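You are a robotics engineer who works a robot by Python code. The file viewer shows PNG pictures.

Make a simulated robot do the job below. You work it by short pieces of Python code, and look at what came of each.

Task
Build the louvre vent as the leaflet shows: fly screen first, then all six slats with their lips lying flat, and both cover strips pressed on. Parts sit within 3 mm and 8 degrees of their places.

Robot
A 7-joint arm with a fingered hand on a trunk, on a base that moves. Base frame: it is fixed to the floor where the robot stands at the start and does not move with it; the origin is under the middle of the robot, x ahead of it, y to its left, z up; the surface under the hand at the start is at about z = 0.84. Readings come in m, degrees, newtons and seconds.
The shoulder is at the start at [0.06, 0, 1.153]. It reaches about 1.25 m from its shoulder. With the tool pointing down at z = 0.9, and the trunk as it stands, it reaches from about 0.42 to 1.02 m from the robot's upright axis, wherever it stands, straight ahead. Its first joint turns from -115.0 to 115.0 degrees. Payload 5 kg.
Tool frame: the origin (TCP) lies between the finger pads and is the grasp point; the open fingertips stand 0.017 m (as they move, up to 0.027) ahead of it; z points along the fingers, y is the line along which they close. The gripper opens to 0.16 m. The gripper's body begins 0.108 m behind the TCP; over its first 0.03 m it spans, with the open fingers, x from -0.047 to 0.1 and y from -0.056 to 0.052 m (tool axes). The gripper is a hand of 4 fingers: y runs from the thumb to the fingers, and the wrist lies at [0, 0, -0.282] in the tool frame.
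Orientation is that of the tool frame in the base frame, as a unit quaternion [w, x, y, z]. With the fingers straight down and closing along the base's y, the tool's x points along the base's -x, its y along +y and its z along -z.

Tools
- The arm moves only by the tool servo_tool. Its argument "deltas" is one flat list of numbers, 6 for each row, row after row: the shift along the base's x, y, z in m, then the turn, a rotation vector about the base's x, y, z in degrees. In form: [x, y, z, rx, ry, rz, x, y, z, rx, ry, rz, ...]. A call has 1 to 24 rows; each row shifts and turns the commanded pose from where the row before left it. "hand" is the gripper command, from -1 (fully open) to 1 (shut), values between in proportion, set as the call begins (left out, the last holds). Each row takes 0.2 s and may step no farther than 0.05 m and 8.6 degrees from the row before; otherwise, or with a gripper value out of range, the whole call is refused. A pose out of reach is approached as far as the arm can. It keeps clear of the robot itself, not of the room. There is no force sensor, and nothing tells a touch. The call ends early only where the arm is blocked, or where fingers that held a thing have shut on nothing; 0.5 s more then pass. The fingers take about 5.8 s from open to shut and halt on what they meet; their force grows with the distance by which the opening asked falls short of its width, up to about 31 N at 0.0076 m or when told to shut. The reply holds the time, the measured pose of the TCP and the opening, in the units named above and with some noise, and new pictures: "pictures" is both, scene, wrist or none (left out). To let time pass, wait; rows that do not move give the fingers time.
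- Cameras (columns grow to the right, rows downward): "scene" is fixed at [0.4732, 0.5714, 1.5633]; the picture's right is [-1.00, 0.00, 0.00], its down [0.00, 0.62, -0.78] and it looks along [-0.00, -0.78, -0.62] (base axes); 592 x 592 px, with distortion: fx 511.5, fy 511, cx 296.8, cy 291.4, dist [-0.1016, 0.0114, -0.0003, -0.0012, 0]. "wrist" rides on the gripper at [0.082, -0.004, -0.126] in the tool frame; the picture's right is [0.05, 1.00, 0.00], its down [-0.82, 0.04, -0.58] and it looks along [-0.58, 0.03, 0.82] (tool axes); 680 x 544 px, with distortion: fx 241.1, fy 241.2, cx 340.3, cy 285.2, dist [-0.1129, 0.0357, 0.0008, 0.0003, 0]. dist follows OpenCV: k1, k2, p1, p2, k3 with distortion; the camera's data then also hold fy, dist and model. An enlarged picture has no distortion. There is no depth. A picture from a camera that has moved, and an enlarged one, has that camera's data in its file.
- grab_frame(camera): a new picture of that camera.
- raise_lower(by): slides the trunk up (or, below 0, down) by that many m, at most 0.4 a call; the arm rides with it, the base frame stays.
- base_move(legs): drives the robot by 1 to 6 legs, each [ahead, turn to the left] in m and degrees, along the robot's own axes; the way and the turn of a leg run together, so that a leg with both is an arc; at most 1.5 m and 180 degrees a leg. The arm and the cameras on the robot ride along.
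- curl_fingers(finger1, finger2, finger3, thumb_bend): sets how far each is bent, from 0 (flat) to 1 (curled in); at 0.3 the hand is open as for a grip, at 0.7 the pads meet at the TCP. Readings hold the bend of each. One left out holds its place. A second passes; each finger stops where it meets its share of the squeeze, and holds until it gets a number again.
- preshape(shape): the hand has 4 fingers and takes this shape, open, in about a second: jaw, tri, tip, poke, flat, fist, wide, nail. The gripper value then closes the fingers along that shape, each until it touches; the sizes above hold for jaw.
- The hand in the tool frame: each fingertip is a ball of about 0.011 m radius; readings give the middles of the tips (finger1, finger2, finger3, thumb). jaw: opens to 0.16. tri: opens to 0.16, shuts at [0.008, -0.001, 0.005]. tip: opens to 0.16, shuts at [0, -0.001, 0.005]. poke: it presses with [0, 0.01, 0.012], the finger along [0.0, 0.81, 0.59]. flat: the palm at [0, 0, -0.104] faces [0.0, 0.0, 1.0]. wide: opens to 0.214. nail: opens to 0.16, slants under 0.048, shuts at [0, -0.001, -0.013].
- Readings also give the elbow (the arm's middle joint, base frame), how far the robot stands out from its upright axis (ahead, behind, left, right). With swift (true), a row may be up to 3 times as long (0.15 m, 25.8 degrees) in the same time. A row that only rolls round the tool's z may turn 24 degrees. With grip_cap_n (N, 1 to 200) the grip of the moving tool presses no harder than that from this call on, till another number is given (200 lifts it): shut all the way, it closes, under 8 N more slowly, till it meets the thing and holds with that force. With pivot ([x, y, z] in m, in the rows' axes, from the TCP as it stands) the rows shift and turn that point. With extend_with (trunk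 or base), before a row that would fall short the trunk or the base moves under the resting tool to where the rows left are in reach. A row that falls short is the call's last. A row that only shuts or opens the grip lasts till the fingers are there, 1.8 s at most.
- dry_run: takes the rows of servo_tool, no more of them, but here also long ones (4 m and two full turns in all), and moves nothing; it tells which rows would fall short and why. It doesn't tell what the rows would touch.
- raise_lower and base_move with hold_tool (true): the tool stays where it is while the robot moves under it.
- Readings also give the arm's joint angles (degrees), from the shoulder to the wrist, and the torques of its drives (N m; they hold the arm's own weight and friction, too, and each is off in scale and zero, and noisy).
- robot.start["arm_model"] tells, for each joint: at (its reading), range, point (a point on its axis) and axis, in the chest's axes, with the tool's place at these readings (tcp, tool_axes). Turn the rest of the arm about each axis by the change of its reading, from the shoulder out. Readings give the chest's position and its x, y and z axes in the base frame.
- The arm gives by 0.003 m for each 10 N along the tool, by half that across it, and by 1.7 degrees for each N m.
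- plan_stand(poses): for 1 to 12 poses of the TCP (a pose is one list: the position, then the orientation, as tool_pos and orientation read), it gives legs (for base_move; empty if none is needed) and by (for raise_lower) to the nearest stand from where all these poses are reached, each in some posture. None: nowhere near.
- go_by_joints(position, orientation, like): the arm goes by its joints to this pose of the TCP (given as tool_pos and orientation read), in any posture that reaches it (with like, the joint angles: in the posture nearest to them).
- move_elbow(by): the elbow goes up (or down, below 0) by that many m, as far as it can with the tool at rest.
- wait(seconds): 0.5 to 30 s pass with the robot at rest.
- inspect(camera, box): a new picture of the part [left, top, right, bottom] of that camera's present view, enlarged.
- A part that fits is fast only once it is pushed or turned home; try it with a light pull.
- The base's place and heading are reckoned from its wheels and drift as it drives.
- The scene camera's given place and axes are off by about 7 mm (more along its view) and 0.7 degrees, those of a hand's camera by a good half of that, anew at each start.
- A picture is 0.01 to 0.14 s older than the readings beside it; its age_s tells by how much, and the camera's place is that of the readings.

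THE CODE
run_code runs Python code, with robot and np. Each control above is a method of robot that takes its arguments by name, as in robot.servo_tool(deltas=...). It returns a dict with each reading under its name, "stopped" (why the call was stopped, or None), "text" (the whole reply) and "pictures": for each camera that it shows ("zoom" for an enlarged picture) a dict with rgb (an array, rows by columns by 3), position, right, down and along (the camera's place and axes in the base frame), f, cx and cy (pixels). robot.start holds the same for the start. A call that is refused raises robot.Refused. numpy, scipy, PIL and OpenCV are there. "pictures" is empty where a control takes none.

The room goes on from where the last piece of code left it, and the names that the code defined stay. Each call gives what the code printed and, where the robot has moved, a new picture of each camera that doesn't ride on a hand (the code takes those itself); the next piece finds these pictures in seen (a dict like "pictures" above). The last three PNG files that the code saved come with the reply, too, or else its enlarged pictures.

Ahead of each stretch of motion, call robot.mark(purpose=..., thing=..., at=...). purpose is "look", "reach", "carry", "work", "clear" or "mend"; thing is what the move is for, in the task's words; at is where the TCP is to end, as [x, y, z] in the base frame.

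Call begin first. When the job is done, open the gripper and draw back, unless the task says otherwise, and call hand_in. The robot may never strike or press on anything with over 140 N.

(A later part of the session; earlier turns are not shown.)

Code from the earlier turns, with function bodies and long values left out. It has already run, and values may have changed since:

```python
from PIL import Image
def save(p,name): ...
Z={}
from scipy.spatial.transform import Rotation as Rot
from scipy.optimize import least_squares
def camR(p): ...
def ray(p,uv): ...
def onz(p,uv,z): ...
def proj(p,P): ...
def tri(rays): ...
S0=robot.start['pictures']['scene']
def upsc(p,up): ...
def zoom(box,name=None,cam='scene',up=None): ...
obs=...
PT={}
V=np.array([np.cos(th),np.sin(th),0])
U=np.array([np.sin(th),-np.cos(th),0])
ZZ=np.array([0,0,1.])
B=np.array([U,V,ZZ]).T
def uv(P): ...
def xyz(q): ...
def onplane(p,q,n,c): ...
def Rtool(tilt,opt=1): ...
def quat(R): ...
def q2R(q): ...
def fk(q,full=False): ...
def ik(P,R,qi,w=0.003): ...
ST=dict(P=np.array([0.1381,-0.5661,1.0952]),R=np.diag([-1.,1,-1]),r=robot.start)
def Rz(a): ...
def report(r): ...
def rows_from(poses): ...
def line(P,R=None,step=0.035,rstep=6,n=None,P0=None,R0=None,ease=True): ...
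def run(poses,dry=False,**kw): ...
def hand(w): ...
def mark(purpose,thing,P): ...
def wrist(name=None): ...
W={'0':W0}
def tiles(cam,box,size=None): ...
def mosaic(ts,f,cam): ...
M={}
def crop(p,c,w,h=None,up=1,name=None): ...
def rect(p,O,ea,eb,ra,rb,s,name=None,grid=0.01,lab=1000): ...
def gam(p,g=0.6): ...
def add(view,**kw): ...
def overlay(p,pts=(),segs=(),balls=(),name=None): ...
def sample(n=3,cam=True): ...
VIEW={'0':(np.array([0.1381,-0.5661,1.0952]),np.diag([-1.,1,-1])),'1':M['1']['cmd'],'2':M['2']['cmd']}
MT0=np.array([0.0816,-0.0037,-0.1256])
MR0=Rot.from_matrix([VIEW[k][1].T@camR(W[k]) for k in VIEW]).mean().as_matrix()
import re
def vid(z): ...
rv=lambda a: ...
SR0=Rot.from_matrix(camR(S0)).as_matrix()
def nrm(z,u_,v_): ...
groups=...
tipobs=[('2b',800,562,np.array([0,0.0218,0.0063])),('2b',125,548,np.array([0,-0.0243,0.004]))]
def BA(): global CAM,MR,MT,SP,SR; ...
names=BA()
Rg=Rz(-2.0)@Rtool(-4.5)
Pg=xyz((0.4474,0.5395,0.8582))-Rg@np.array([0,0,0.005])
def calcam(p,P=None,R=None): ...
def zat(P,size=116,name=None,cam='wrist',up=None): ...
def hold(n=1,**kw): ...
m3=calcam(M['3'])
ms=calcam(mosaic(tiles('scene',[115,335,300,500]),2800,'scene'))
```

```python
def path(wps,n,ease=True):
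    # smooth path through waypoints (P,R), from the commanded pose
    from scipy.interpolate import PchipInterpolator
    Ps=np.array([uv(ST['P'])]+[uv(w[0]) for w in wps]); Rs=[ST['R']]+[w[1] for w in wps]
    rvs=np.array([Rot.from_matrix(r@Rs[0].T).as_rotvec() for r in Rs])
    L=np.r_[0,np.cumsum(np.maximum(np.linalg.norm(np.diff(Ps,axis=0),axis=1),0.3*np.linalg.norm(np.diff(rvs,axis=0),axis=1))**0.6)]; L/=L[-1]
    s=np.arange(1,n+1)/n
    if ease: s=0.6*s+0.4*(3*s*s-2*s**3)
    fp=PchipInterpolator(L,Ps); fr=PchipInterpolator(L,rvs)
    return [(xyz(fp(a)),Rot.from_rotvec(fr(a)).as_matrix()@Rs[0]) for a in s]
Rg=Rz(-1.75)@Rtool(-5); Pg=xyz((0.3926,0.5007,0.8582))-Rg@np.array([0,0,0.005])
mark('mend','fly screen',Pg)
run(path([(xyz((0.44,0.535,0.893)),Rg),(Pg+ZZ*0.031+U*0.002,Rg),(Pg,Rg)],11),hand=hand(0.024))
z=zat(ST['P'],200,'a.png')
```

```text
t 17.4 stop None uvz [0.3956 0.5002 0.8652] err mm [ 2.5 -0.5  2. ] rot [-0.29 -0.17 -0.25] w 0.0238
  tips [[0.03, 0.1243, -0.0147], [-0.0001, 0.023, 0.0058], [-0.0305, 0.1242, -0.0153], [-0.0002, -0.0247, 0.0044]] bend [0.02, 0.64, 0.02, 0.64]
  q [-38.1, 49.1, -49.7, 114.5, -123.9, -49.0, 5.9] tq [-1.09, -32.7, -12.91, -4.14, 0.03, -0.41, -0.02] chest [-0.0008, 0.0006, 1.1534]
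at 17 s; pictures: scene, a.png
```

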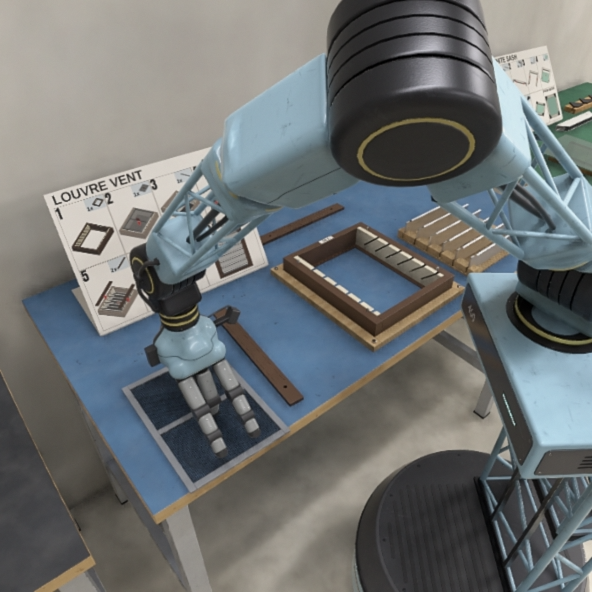

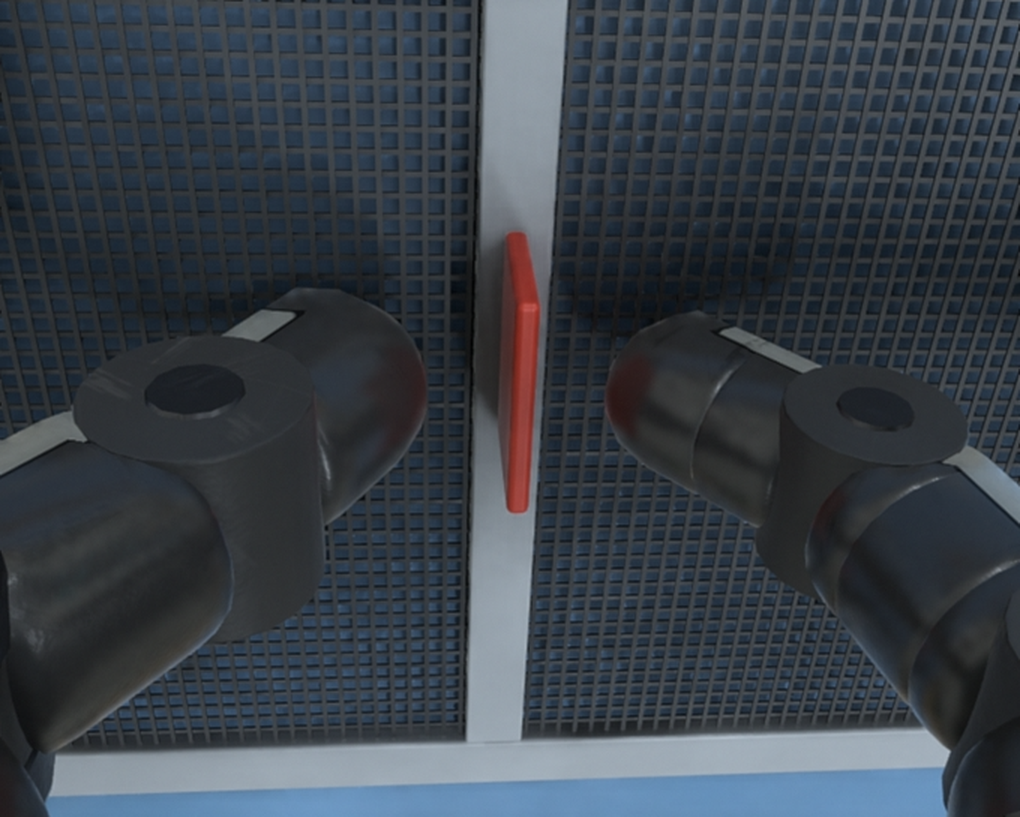

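```python
mark('reach','fly screen',Pg)
r=hold(1,hand=1.0)
z=zat(ST['P'],200,'a.png')
Pl=Pg+ZZ*0.085+U*0.01-V*0.02
mark('carry','fly screen',xyz((0.4703,0.0135,0.867)))
run(path([(Pg+ZZ*0.02,Rg),(Pl,Rg)],8))
wrist('b.png')
zat(ST['P'],220,'c.png',cam='scene');
```

```text
t 19.3 stop None uvz [0.3928 0.5016 0.8627] err mm [-0.2  0.9 -0.5] rot [ 0.04  0.08 -0.26] w 0.0001
  tips [[0.0302, 0.1121, -0.0047], [-0.0002, 0.0086, 0.0053], [-0.0302, 0.1119, -0.0054], [-0.0002, -0.0108, 0.0032]] bend [0.12, 0.71, 0.12, 0.71]
  q [-37.8, 49.1, -49.4, 114.6, -123.6, -49.0, 5.5] tq [-0.43, -34.56, -16.01, -5.54, -0.08, -0.54, -0.03] chest [-0.0006, 0.0007, 1.1532]
t 21.4 stop None uvz [0.4033 0.4809 0.9485] err mm [0.3 0.2 0.3] rot [ 0.15  0.03 -0.27] w 0.0001
  tips [[0.0295, 0.0999, 0.0037], [-0.0003, 0.0088, 0.0065], [-0.0296, 0.0999, 0.0026], [-0.0002, -0.0108, 0.0032]] bend [0.22, 0.71, 0.22, 0.71]
  q [-40.6, 41.8, -56.0, 115.2, -131.8, -54.2, 9.1] tq [-0.56, -30.99, -16.28, -7.27, 0.05, -0.51, 0.09] chest [-0.0005, 0.0007, 1.153]
at 21 s; pictures: scene, a.png, b.png, c.png
```

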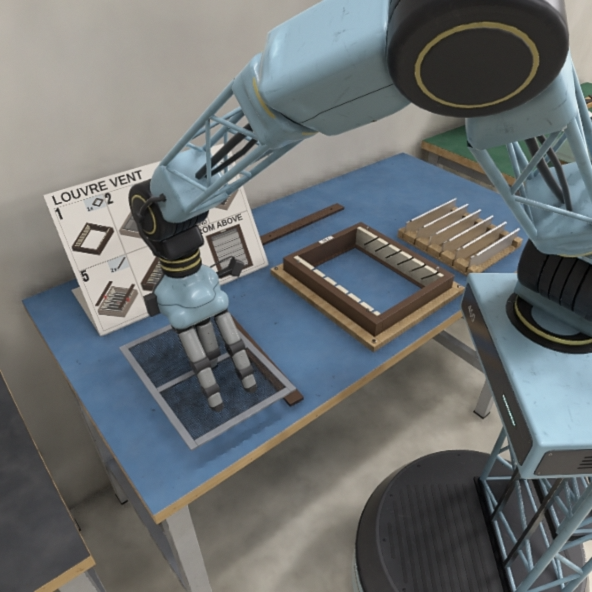

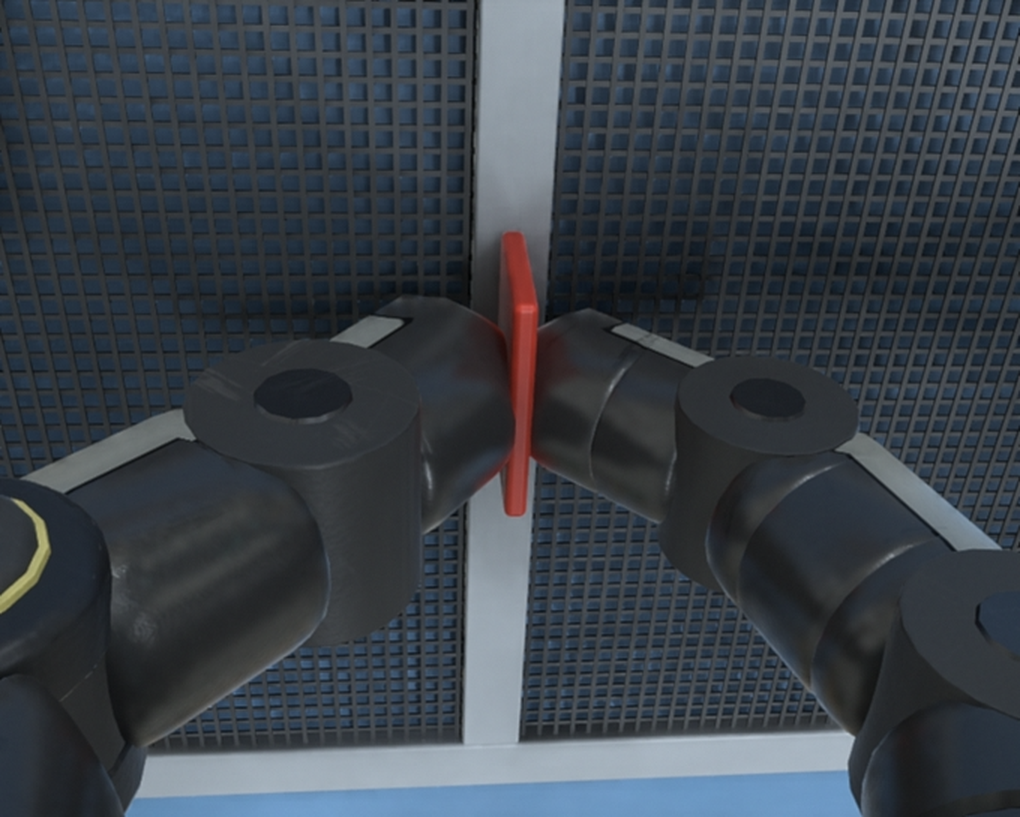

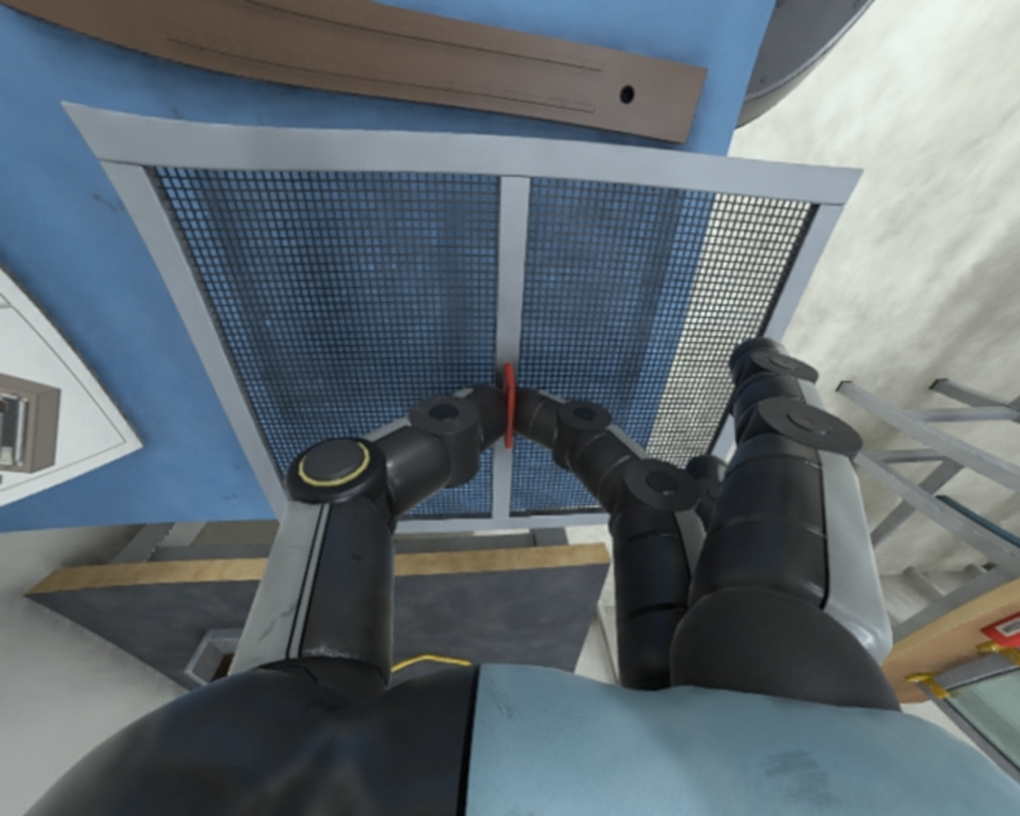

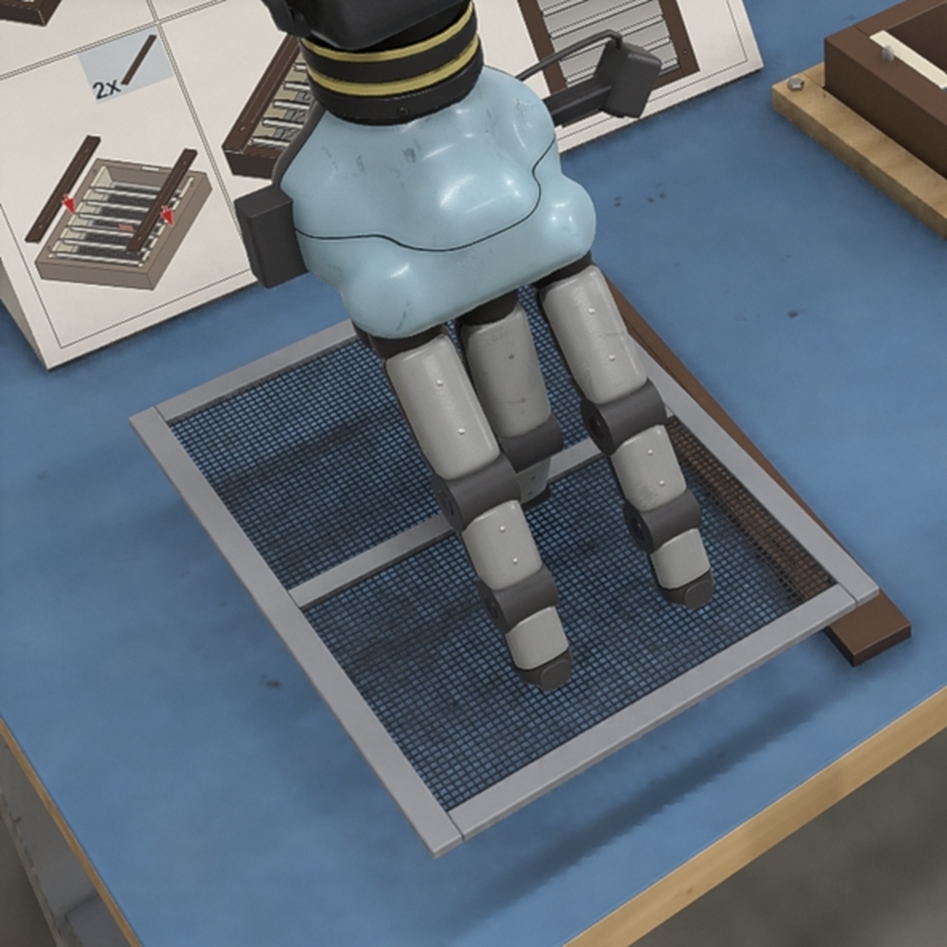

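```python
M['4']=calcam(mosaic(tiles('wrist',[20,40,600,370],size=(200,160)),700,'wrist')); print(M['4']['rgb'].shape)
Z['4a']=upsc(M['4'],0.6); save(Z['4a'],'a.png')
Z['s4']=zat(ST['P'],220,'b.png',cam='scene')
Z['4b']=zat(ST['P'],116,'c.png')
```

```text
tiles 12 uniq 1 pos sd mm [0. 0. 0.] rot sd [0. 0. 0.]
(1059, 1845, 3)
at 21 s; pictures: a.png, b.png, c.png
```

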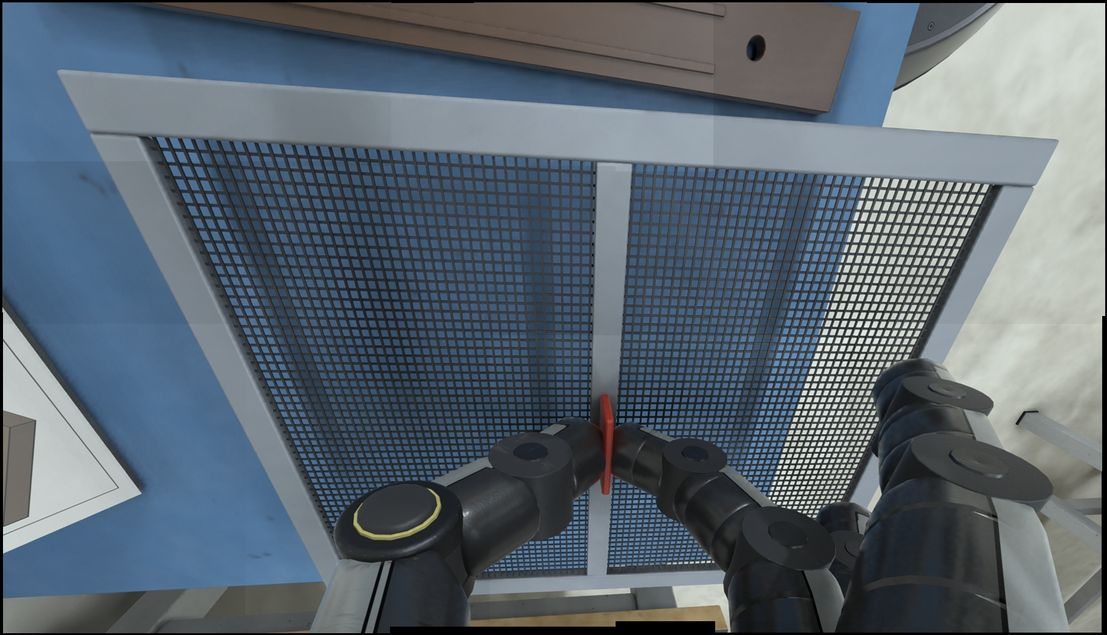

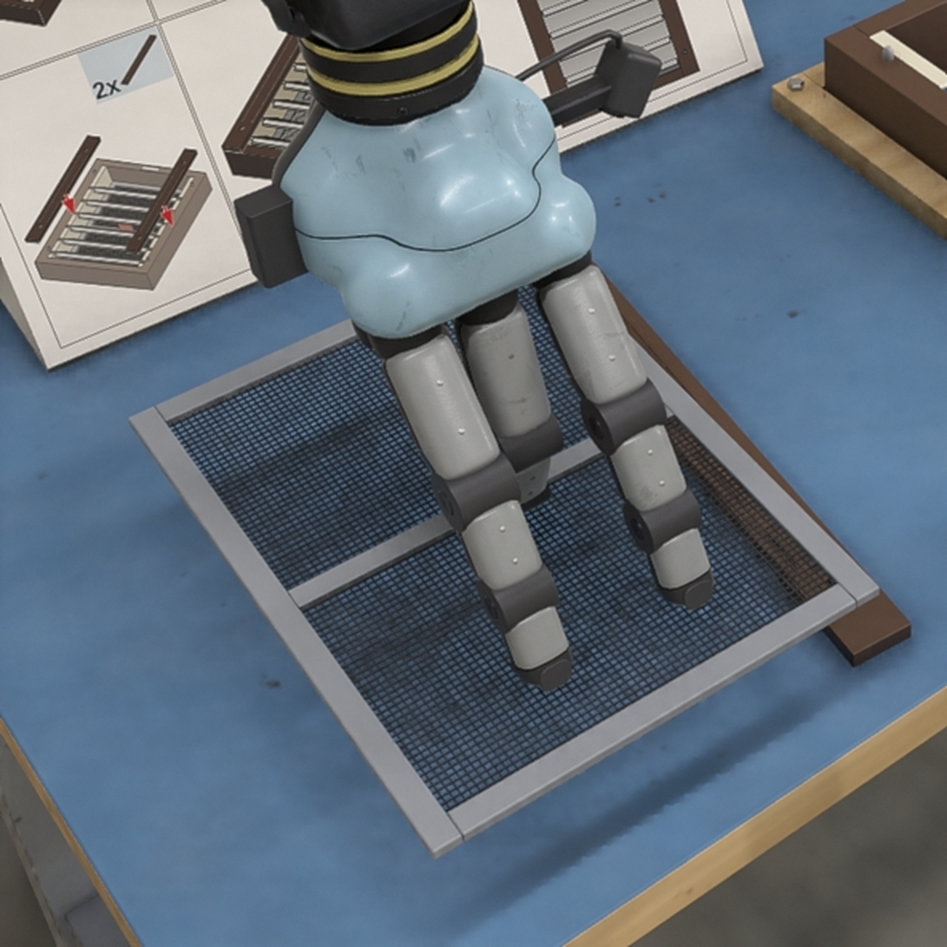

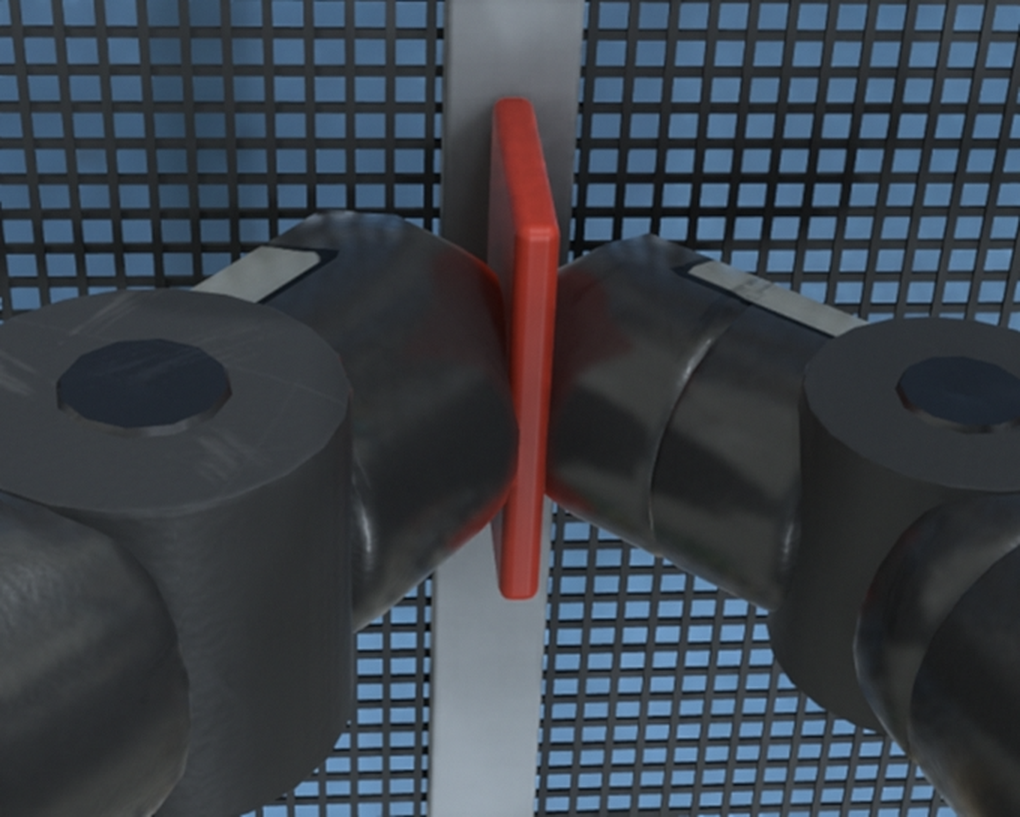

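```python
def fitpose(ob,P0,R0):
    def f(x):
        R=rv(x[3:])@R0; res=[]
        for p,q,L in ob:
            o,d=ray(p,q); res.append(np.cross(P0+x[:3]+R@np.array(L)-o,d)*1000*(0.5 if p.get('cam')=='scene' else 1))
        return np.concatenate(res)
    s=least_squares(f,np.zeros(6)); P,R=P0+s.x[:3],rv(s.x[3:])@R0
    print('pose',uv(P),'rot(u,v,z)',Rot.from_matrix(B.T@R).as_rotvec(degrees=True),'res',np.round(np.linalg.norm(s.fun.reshape(-1,3),axis=1),2)); return P,R
a,b=0.130,0.0961
ow=[(Z['4a'],(57,69),(a,-b,0)),(Z['4a'],(1059,140),(-a,-b,0)),(Z['4a'],(597,162),(.005,-.085,0)),(Z['4a'],(632,164),(-.005,-.085,0)),(Z['4a'],(587,574),(.005,.085,0)),(Z['4a'],(607,574),(-.005,.085,0))]
os_=[(Z['s4'],(129,417),(a,b,0)),(Z['s4'],(435,851),(-a,b,0)),(Z['s4'],(880,587),(-a,-b,0))]
fitpose(ow,ST['P'],B)
Ps,Rs=fitpose(ow+os_,ST['P'],B)
print(uv(ST['P']))
```

```text
pose [0.402  0.4804 0.9288] rot(u,v,z) [-0.1838 -0.5497 -1.6205] res [0.28 0.08 0.19 0.28 0.21 0.28]
pose [0.4021 0.4803 0.9291] rot(u,v,z) [-0.0519 -0.4917 -1.6488] res [0.12 0.05 0.33 0.31 0.49 0.37 0.56 0.57 0.31]
[0.403  0.4807 0.9482]
at 21 s; pictures: none, as the robot has not moved
```

```python
def grasp_of(Po,Ro): return (ST['R'].T@(Po-ST['P']),ST['R'].T@Ro)
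def tool_for(G,Po,Ro):
    R=Ro@G[1].T; return Po-R@G[0],R
G=grasp_of(Ps,Rs)
FC=xyz((0.4702,0.0135,0.8888)); FRm=Rz(0.03)@B
T1=tool_for(G,FC+ZZ*0.04,FRm); T2=tool_for(G,FC+ZZ*0.012,FRm)
ps=line(*T1,n=17); ps+=line(*T2,P0=T1[0],R0=T1[1],n=4)
run(ps+[T2]*2)
M['5']=calcam(mosaic(tiles('wrist',[20,40,600,380],size=(200,160)),700,'wrist'))
_=rect(gam(M['5'],.8),FC,U,V,(0.16,-0.16),(-0.135,0.135),0.0003,'a.png')
_=rect(gam(M['5'],.8),FC+ZZ*0.012,U,V,(0.16,-0.16),(-0.135,0.135),0.0003,'b.png')
Z['s5']=zat(FC,200,'c.png',cam='scene')
```

```text
t 26.1 stop None uvz [0.4725 0.0139 0.9197] err mm [ 1.2  0.  -0.2] rot [-0.06 -0.13 -0.12] w 0.0001
  tips [[0.0295, 0.0999, 0.0037], [-0.0002, 0.0089, 0.0056], [-0.0296, 0.0999, 0.0026], [-0.0002, -0.0108, 0.0032]] bend [0.22, 0.71, 0.22, 0.71]
  q [6.0, 35.5, -57.3, 132.9, -134.5, -41.9, -47.3] tq [-0.37, -25.11, -12.6, -5.12, -0.13, -0.1, -0.03] chest [-0.0007, 0.0004, 1.153]
tiles 12 uniq 1 pos sd mm [0. 0. 0.] rot sd [0. 0. 0.]
at 26 s; pictures: scene, a.png, b.png, c.png
```

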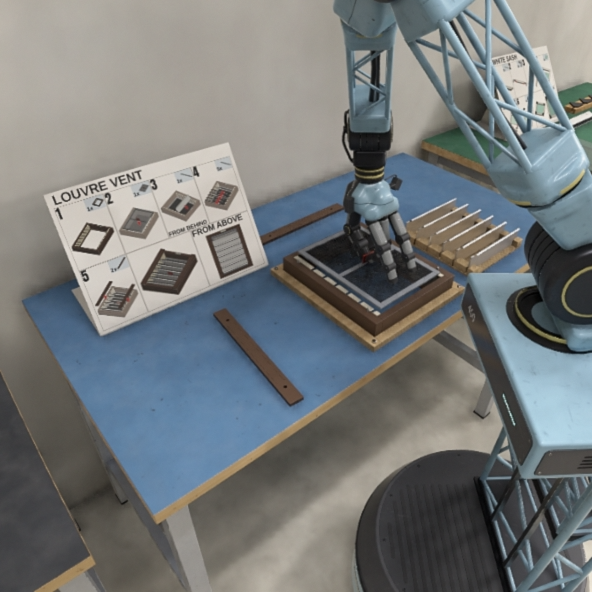

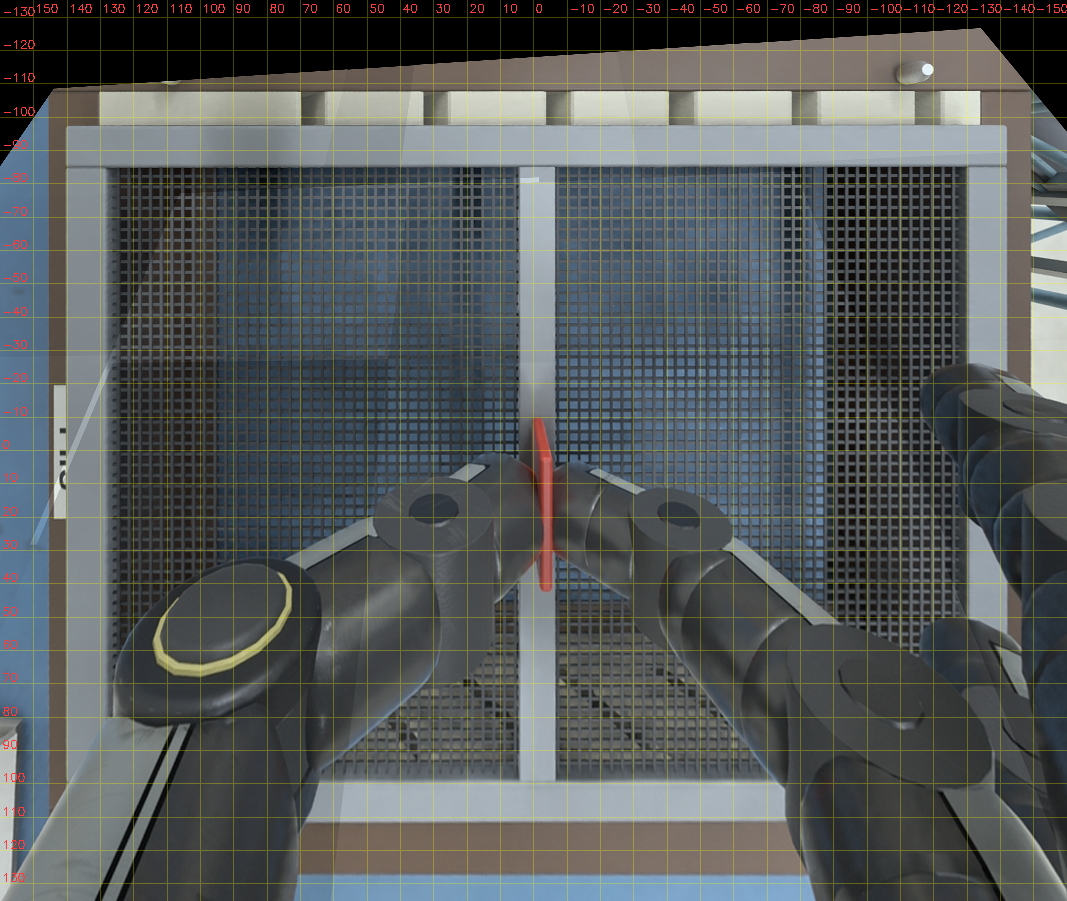

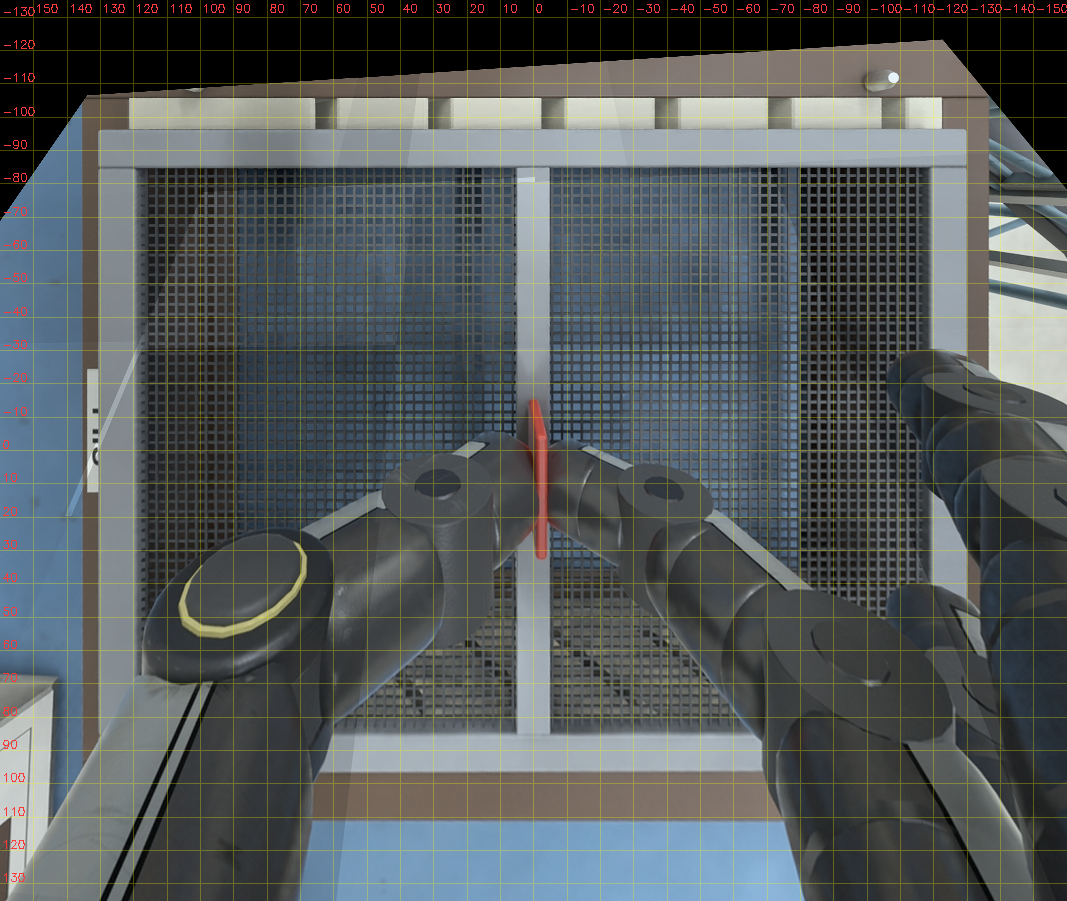

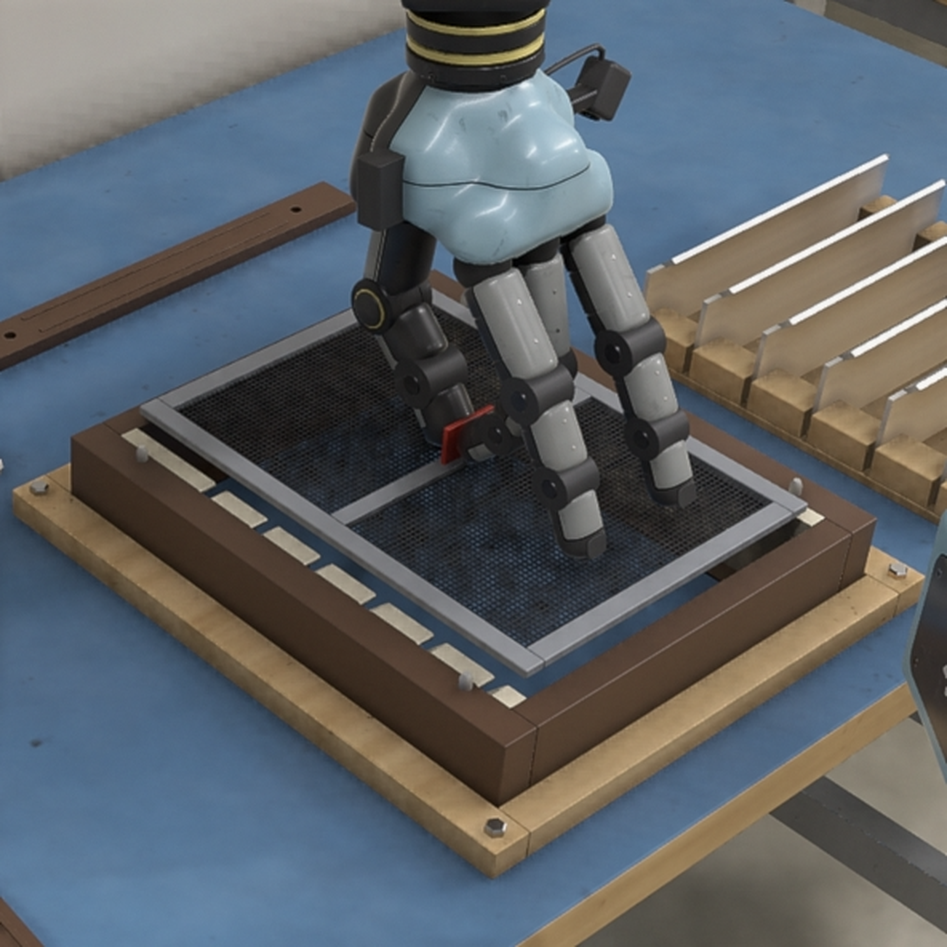

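```python
p=wrist(); print(ST['R'].T@(p['position']-ST['P']),Rot.from_matrix(ST['R'].T@camR(p)).as_euler('xyz',degrees=True))
print(ST['R'].T@(M['5']['Ps'][0]-ST['P']))
m=calcam(mosaic(tiles('wrist',[0,0,620,130],size=(160,128)),700,'wrist'))
i1=rect(gam(m,.8),FC,U,V,(0.15,-0.15),(-0.135,-0.07),0.00025)
i2=rect(gam(m,.8),FC+ZZ*0.012,U,V,(0.15,-0.15),(-0.135,-0.07),0.00025)
Image.fromarray(np.vstack([i1,i2])).save('a.png')
z=zat(FC+V*0.03,190,cam='scene')
_=rect(gam(z,.8),FC+ZZ*0.012,U,V,(0.16,-0.16),(-0.135,0.135),0.0003,'b.png')
```

```text
[ 0.0819 -0.0046 -0.1256] [-35.2646  -0.0732  87.0417]
[ 0.0819 -0.0046 -0.1256]
tiles 10 uniq 1 pos sd mm [0. 0. 0.] rot sd [0. 0. 0.]
at 26 s; pictures: a.png, b.png
```

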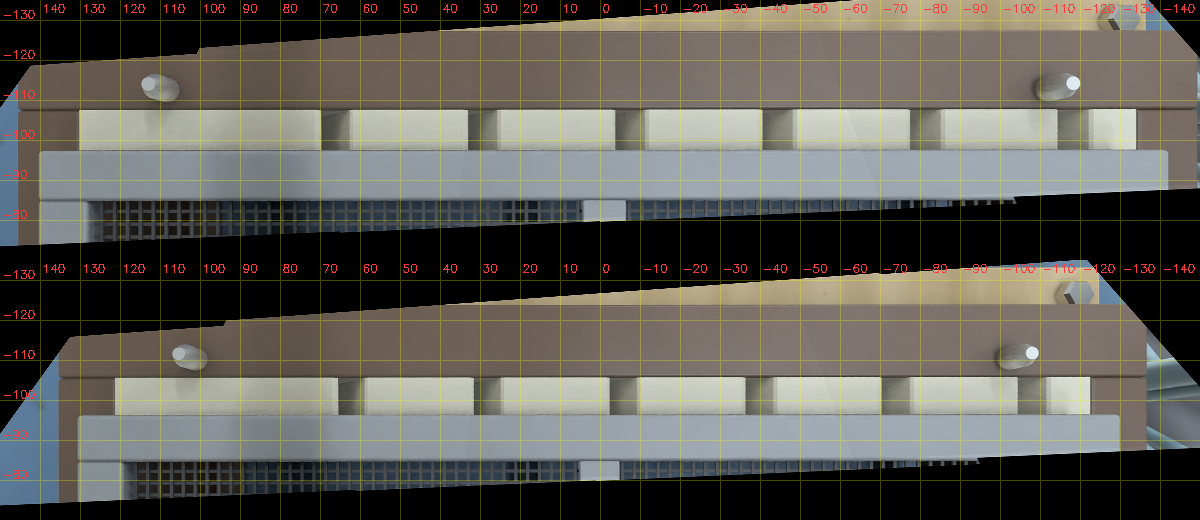

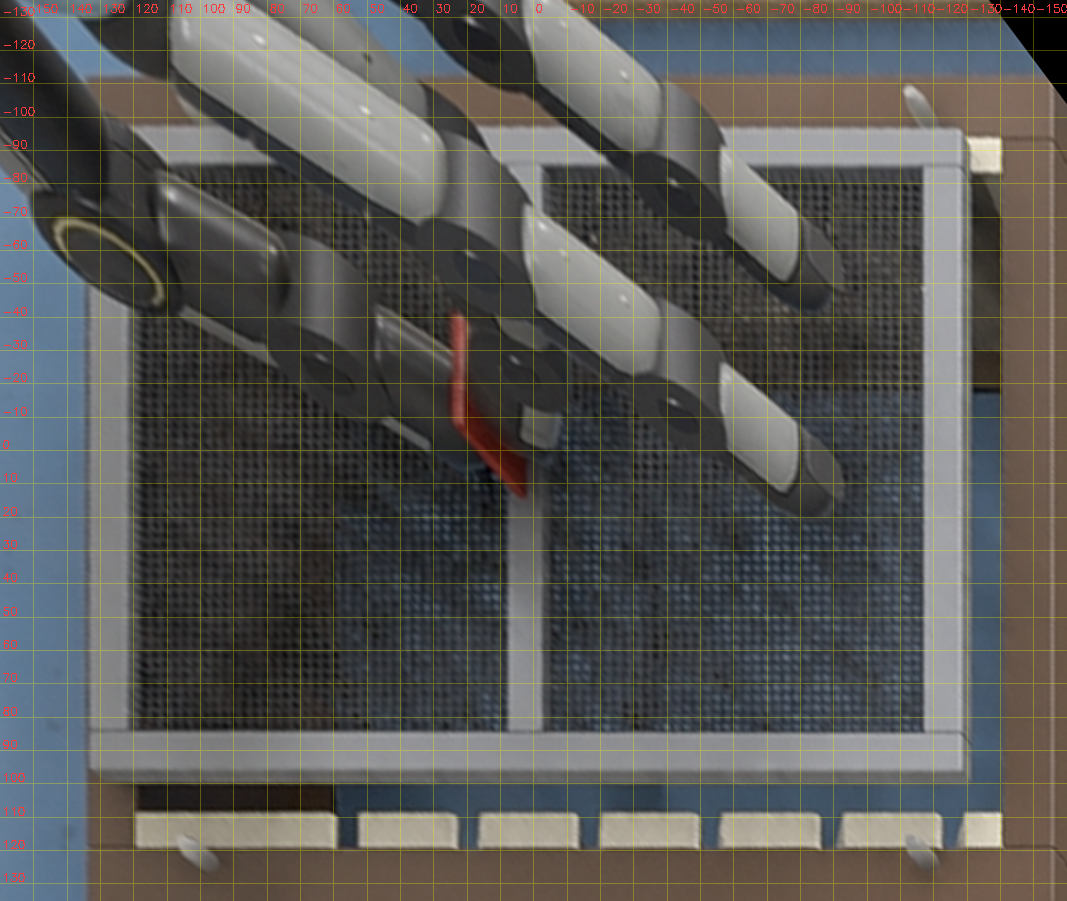

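```python
P=ST['P']-U*0.002-ZZ*0.0055
run(line(P,n=3))
m=calcam(mosaic(tiles('wrist',[0,0,620,128],size=(160,128)),700,'wrist'))
i1=rect(gam(m,.8),FC,U,V,(0.15,-0.15),(-0.135,-0.07),0.00025)
i2=rect(gam(m,.8),FC+ZZ*0.0065,U,V,(0.15,-0.15),(-0.135,-0.07),0.00025)
Image.fromarray(np.vstack([i1,i2])).save('a.png')
```

```text
t 27.2 stop None uvz [0.4702 0.0133 0.9136] err mm [ 0.9 -0.6 -0.8] rot [-0.06 -0.13 -0.12] w 0.0001
  tips [[0.0295, 0.0999, 0.0037], [-0.0002, 0.0089, 0.0056], [-0.0296, 0.0999, 0.0026], [-0.0002, -0.0108, 0.0032]] bend [0.22, 0.71, 0.22, 0.71]
  q [6.5, 35.9, -56.4, 133.3, -133.6, -41.1, -48.1] tq [-0.62, -24.47, -12.74, -5.57, -0.21, -0.33, 0.11] chest [-0.0005, 0.0003, 1.153]
tiles 5 uniq 1 pos sd mm [0. 0. 0.] rot sd [0. 0. 0.]
at 27 s; pictures: scene, a.png
```

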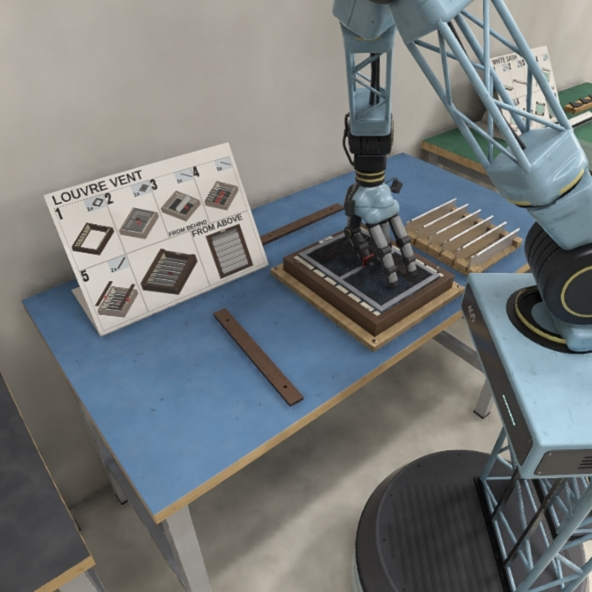

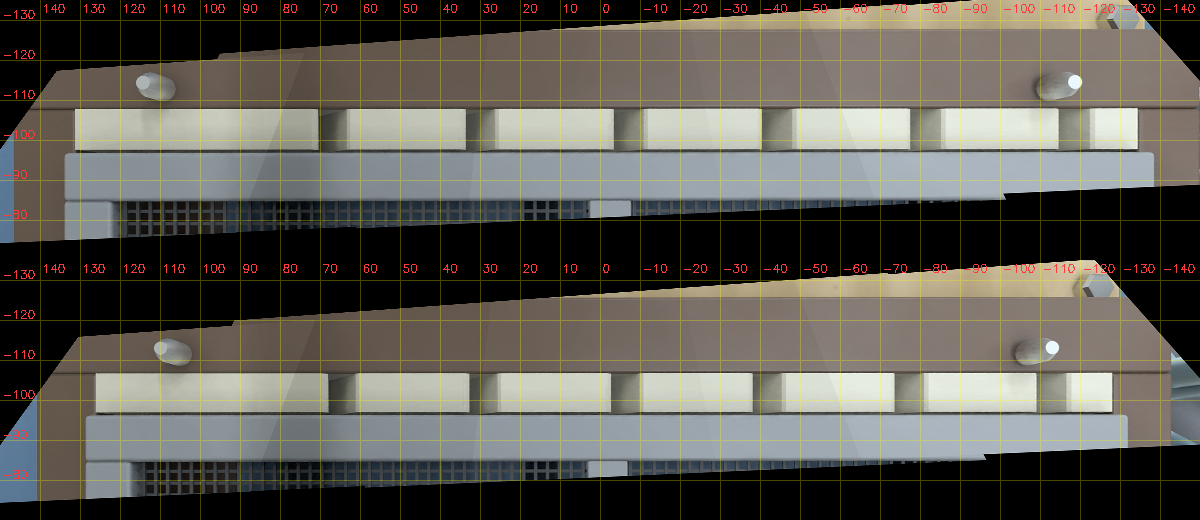

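```python
P=ST['P']-ZZ*0.0488+V*0.0003+U*0.0002
run(line(P,n=9))
wrist('a.png'); zat(FC,200,'b.png',cam='scene');
```

```text
t 29.4 stop None uvz [0.471  0.0136 0.8662] err mm [ 1.5 -0.6  0.6] rot [-0.02 -0.02 -0.12] w 0.0001
  tips [[0.0295, 0.0999, 0.0037], [-0.0002, 0.0089, 0.0056], [-0.0296, 0.0999, 0.0026], [-0.0002, -0.0108, 0.0032]] bend [0.22, 0.71, 0.22, 0.71]
  q [11.9, 40.0, -49.5, 133.6, -126.5, -36.9, -53.7] tq [-0.24, -28.19, -11.29, -3.86, -0.08, -0.15, 0.0] chest [-0.0006, 0.0003, 1.153]
at 29 s; pictures: scene, a.png, b.png
```

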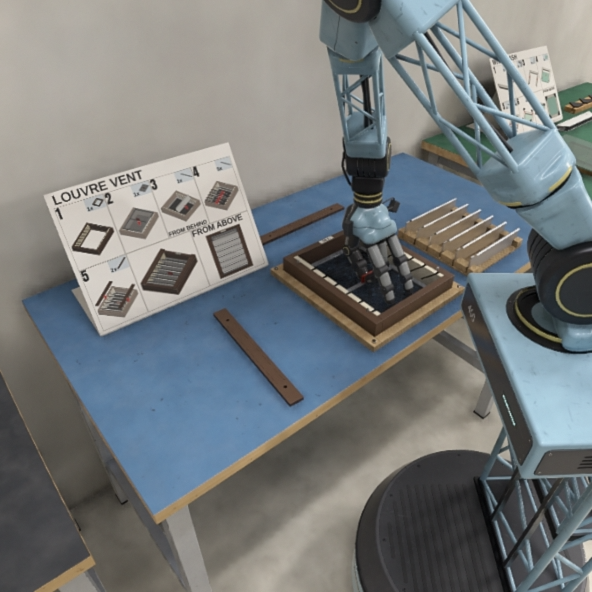

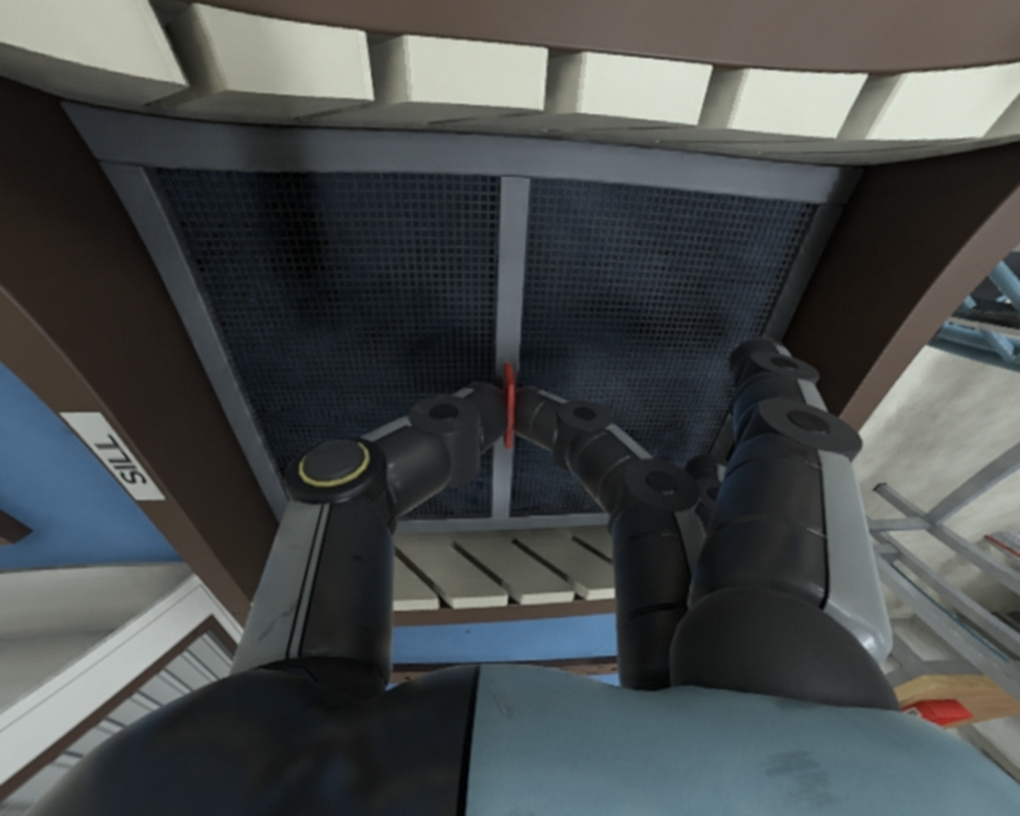

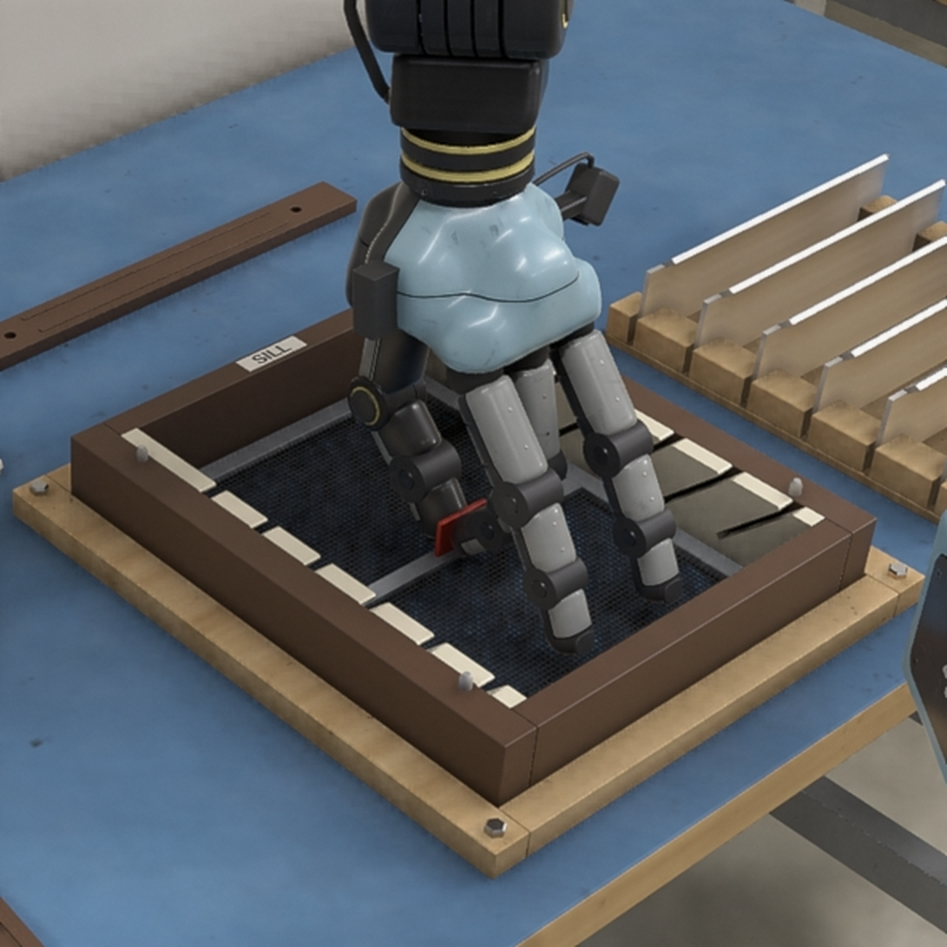

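```python
P=xyz((0.475,0.0135,0.985))
mark('clear','fly screen',P)
report(robot.curl_fingers(finger2=0.64,thumb_bend=0.64))
run(line(P,Rtool(0),n=8))
M['6']=mosaic(tiles('wrist',[100,0,620,340]),1100,'wrist'); m=calcam(M['6'])
_=rect(gam(m,.8),FC*[1,1,0]+ZZ*0.846,U,V,(0.16,-0.16),(-0.135,0.135),0.0003,'a.png')
i1=rect(gam(m,.8),FC+V*0.098,U,ZZ,(0.14,-0.14),(0.01,-0.055),0.00022)
m1=dict(M['1']); m1['position']=CAM['1'][0]; m1['right'],m1['down'],m1['along']=CAM['1'][1].T
i2=rect(gam(m1,.8),FC+V*0.098,U,ZZ,(0.14,-0.14),(0.01,-0.055),0.00022)
ms=calcam(mosaic(tiles('scene',[340,210,460,310]),2900,'scene'))
i3=rect(gam(ms,.8),FC-V*0.098,U,ZZ,(0.14,-0.14),(0.01,-0.055),0.00022)
Image.fromarray(np.vstack([i1,i2,i3])).save('b.png')
```

```text
t 30.7 stop None uvz [0.4708 0.0139 0.8675] err mm [ 1.3 -0.3  1.9] rot [-0.03 -0.38 -0.02] w 0.1115
  tips [[0.0295, 0.0999, 0.0037], [-0.0009, 0.0223, 0.0057], [-0.0296, 0.0999, 0.0026], [0.0003, -0.0227, 0.0046]] bend [0.22, 0.64, 0.22, 0.66]
  q [11.8, 39.7, -49.7, 133.6, -126.6, -36.8, -53.7] tq [-0.67, -24.67, -10.3, -1.7, -0.25, -0.55, 0.05] chest [-0.0007, 0.0005, 1.1532]
t 32.6 stop None uvz [0.4749 0.0141 0.9849] err mm [-0.1  0.6 -0.1] rot [ 0.19  0.18 -0.13] w 0.1131
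  tips [[0.0295, 0.0999, 0.0037], [-0.0009, 0.0223, 0.0057], [-0.0296, 0.0999, 0.0026], [0.0, -0.0248, 0.0037]] bend [0.22, 0.64, 0.22, 0.64]
  q [-2.9, 26.8, -66.6, 134.3, -141.2, -41.5, -42.0] tq [0.12, -19.7, -9.68, -7.17, -0.08, -0.08, 0.1] chest [-0.0006, 0.0006, 1.1532]
tiles 20 uniq 1 pos sd mm [0. 0. 0.] rot sd [0. 0. 0.]
tiles 2 uniq 1 pos sd mm [0. 0. 0.] rot sd [0. 0. 0.]
at 33 s; pictures: scene, a.png, b.png
```

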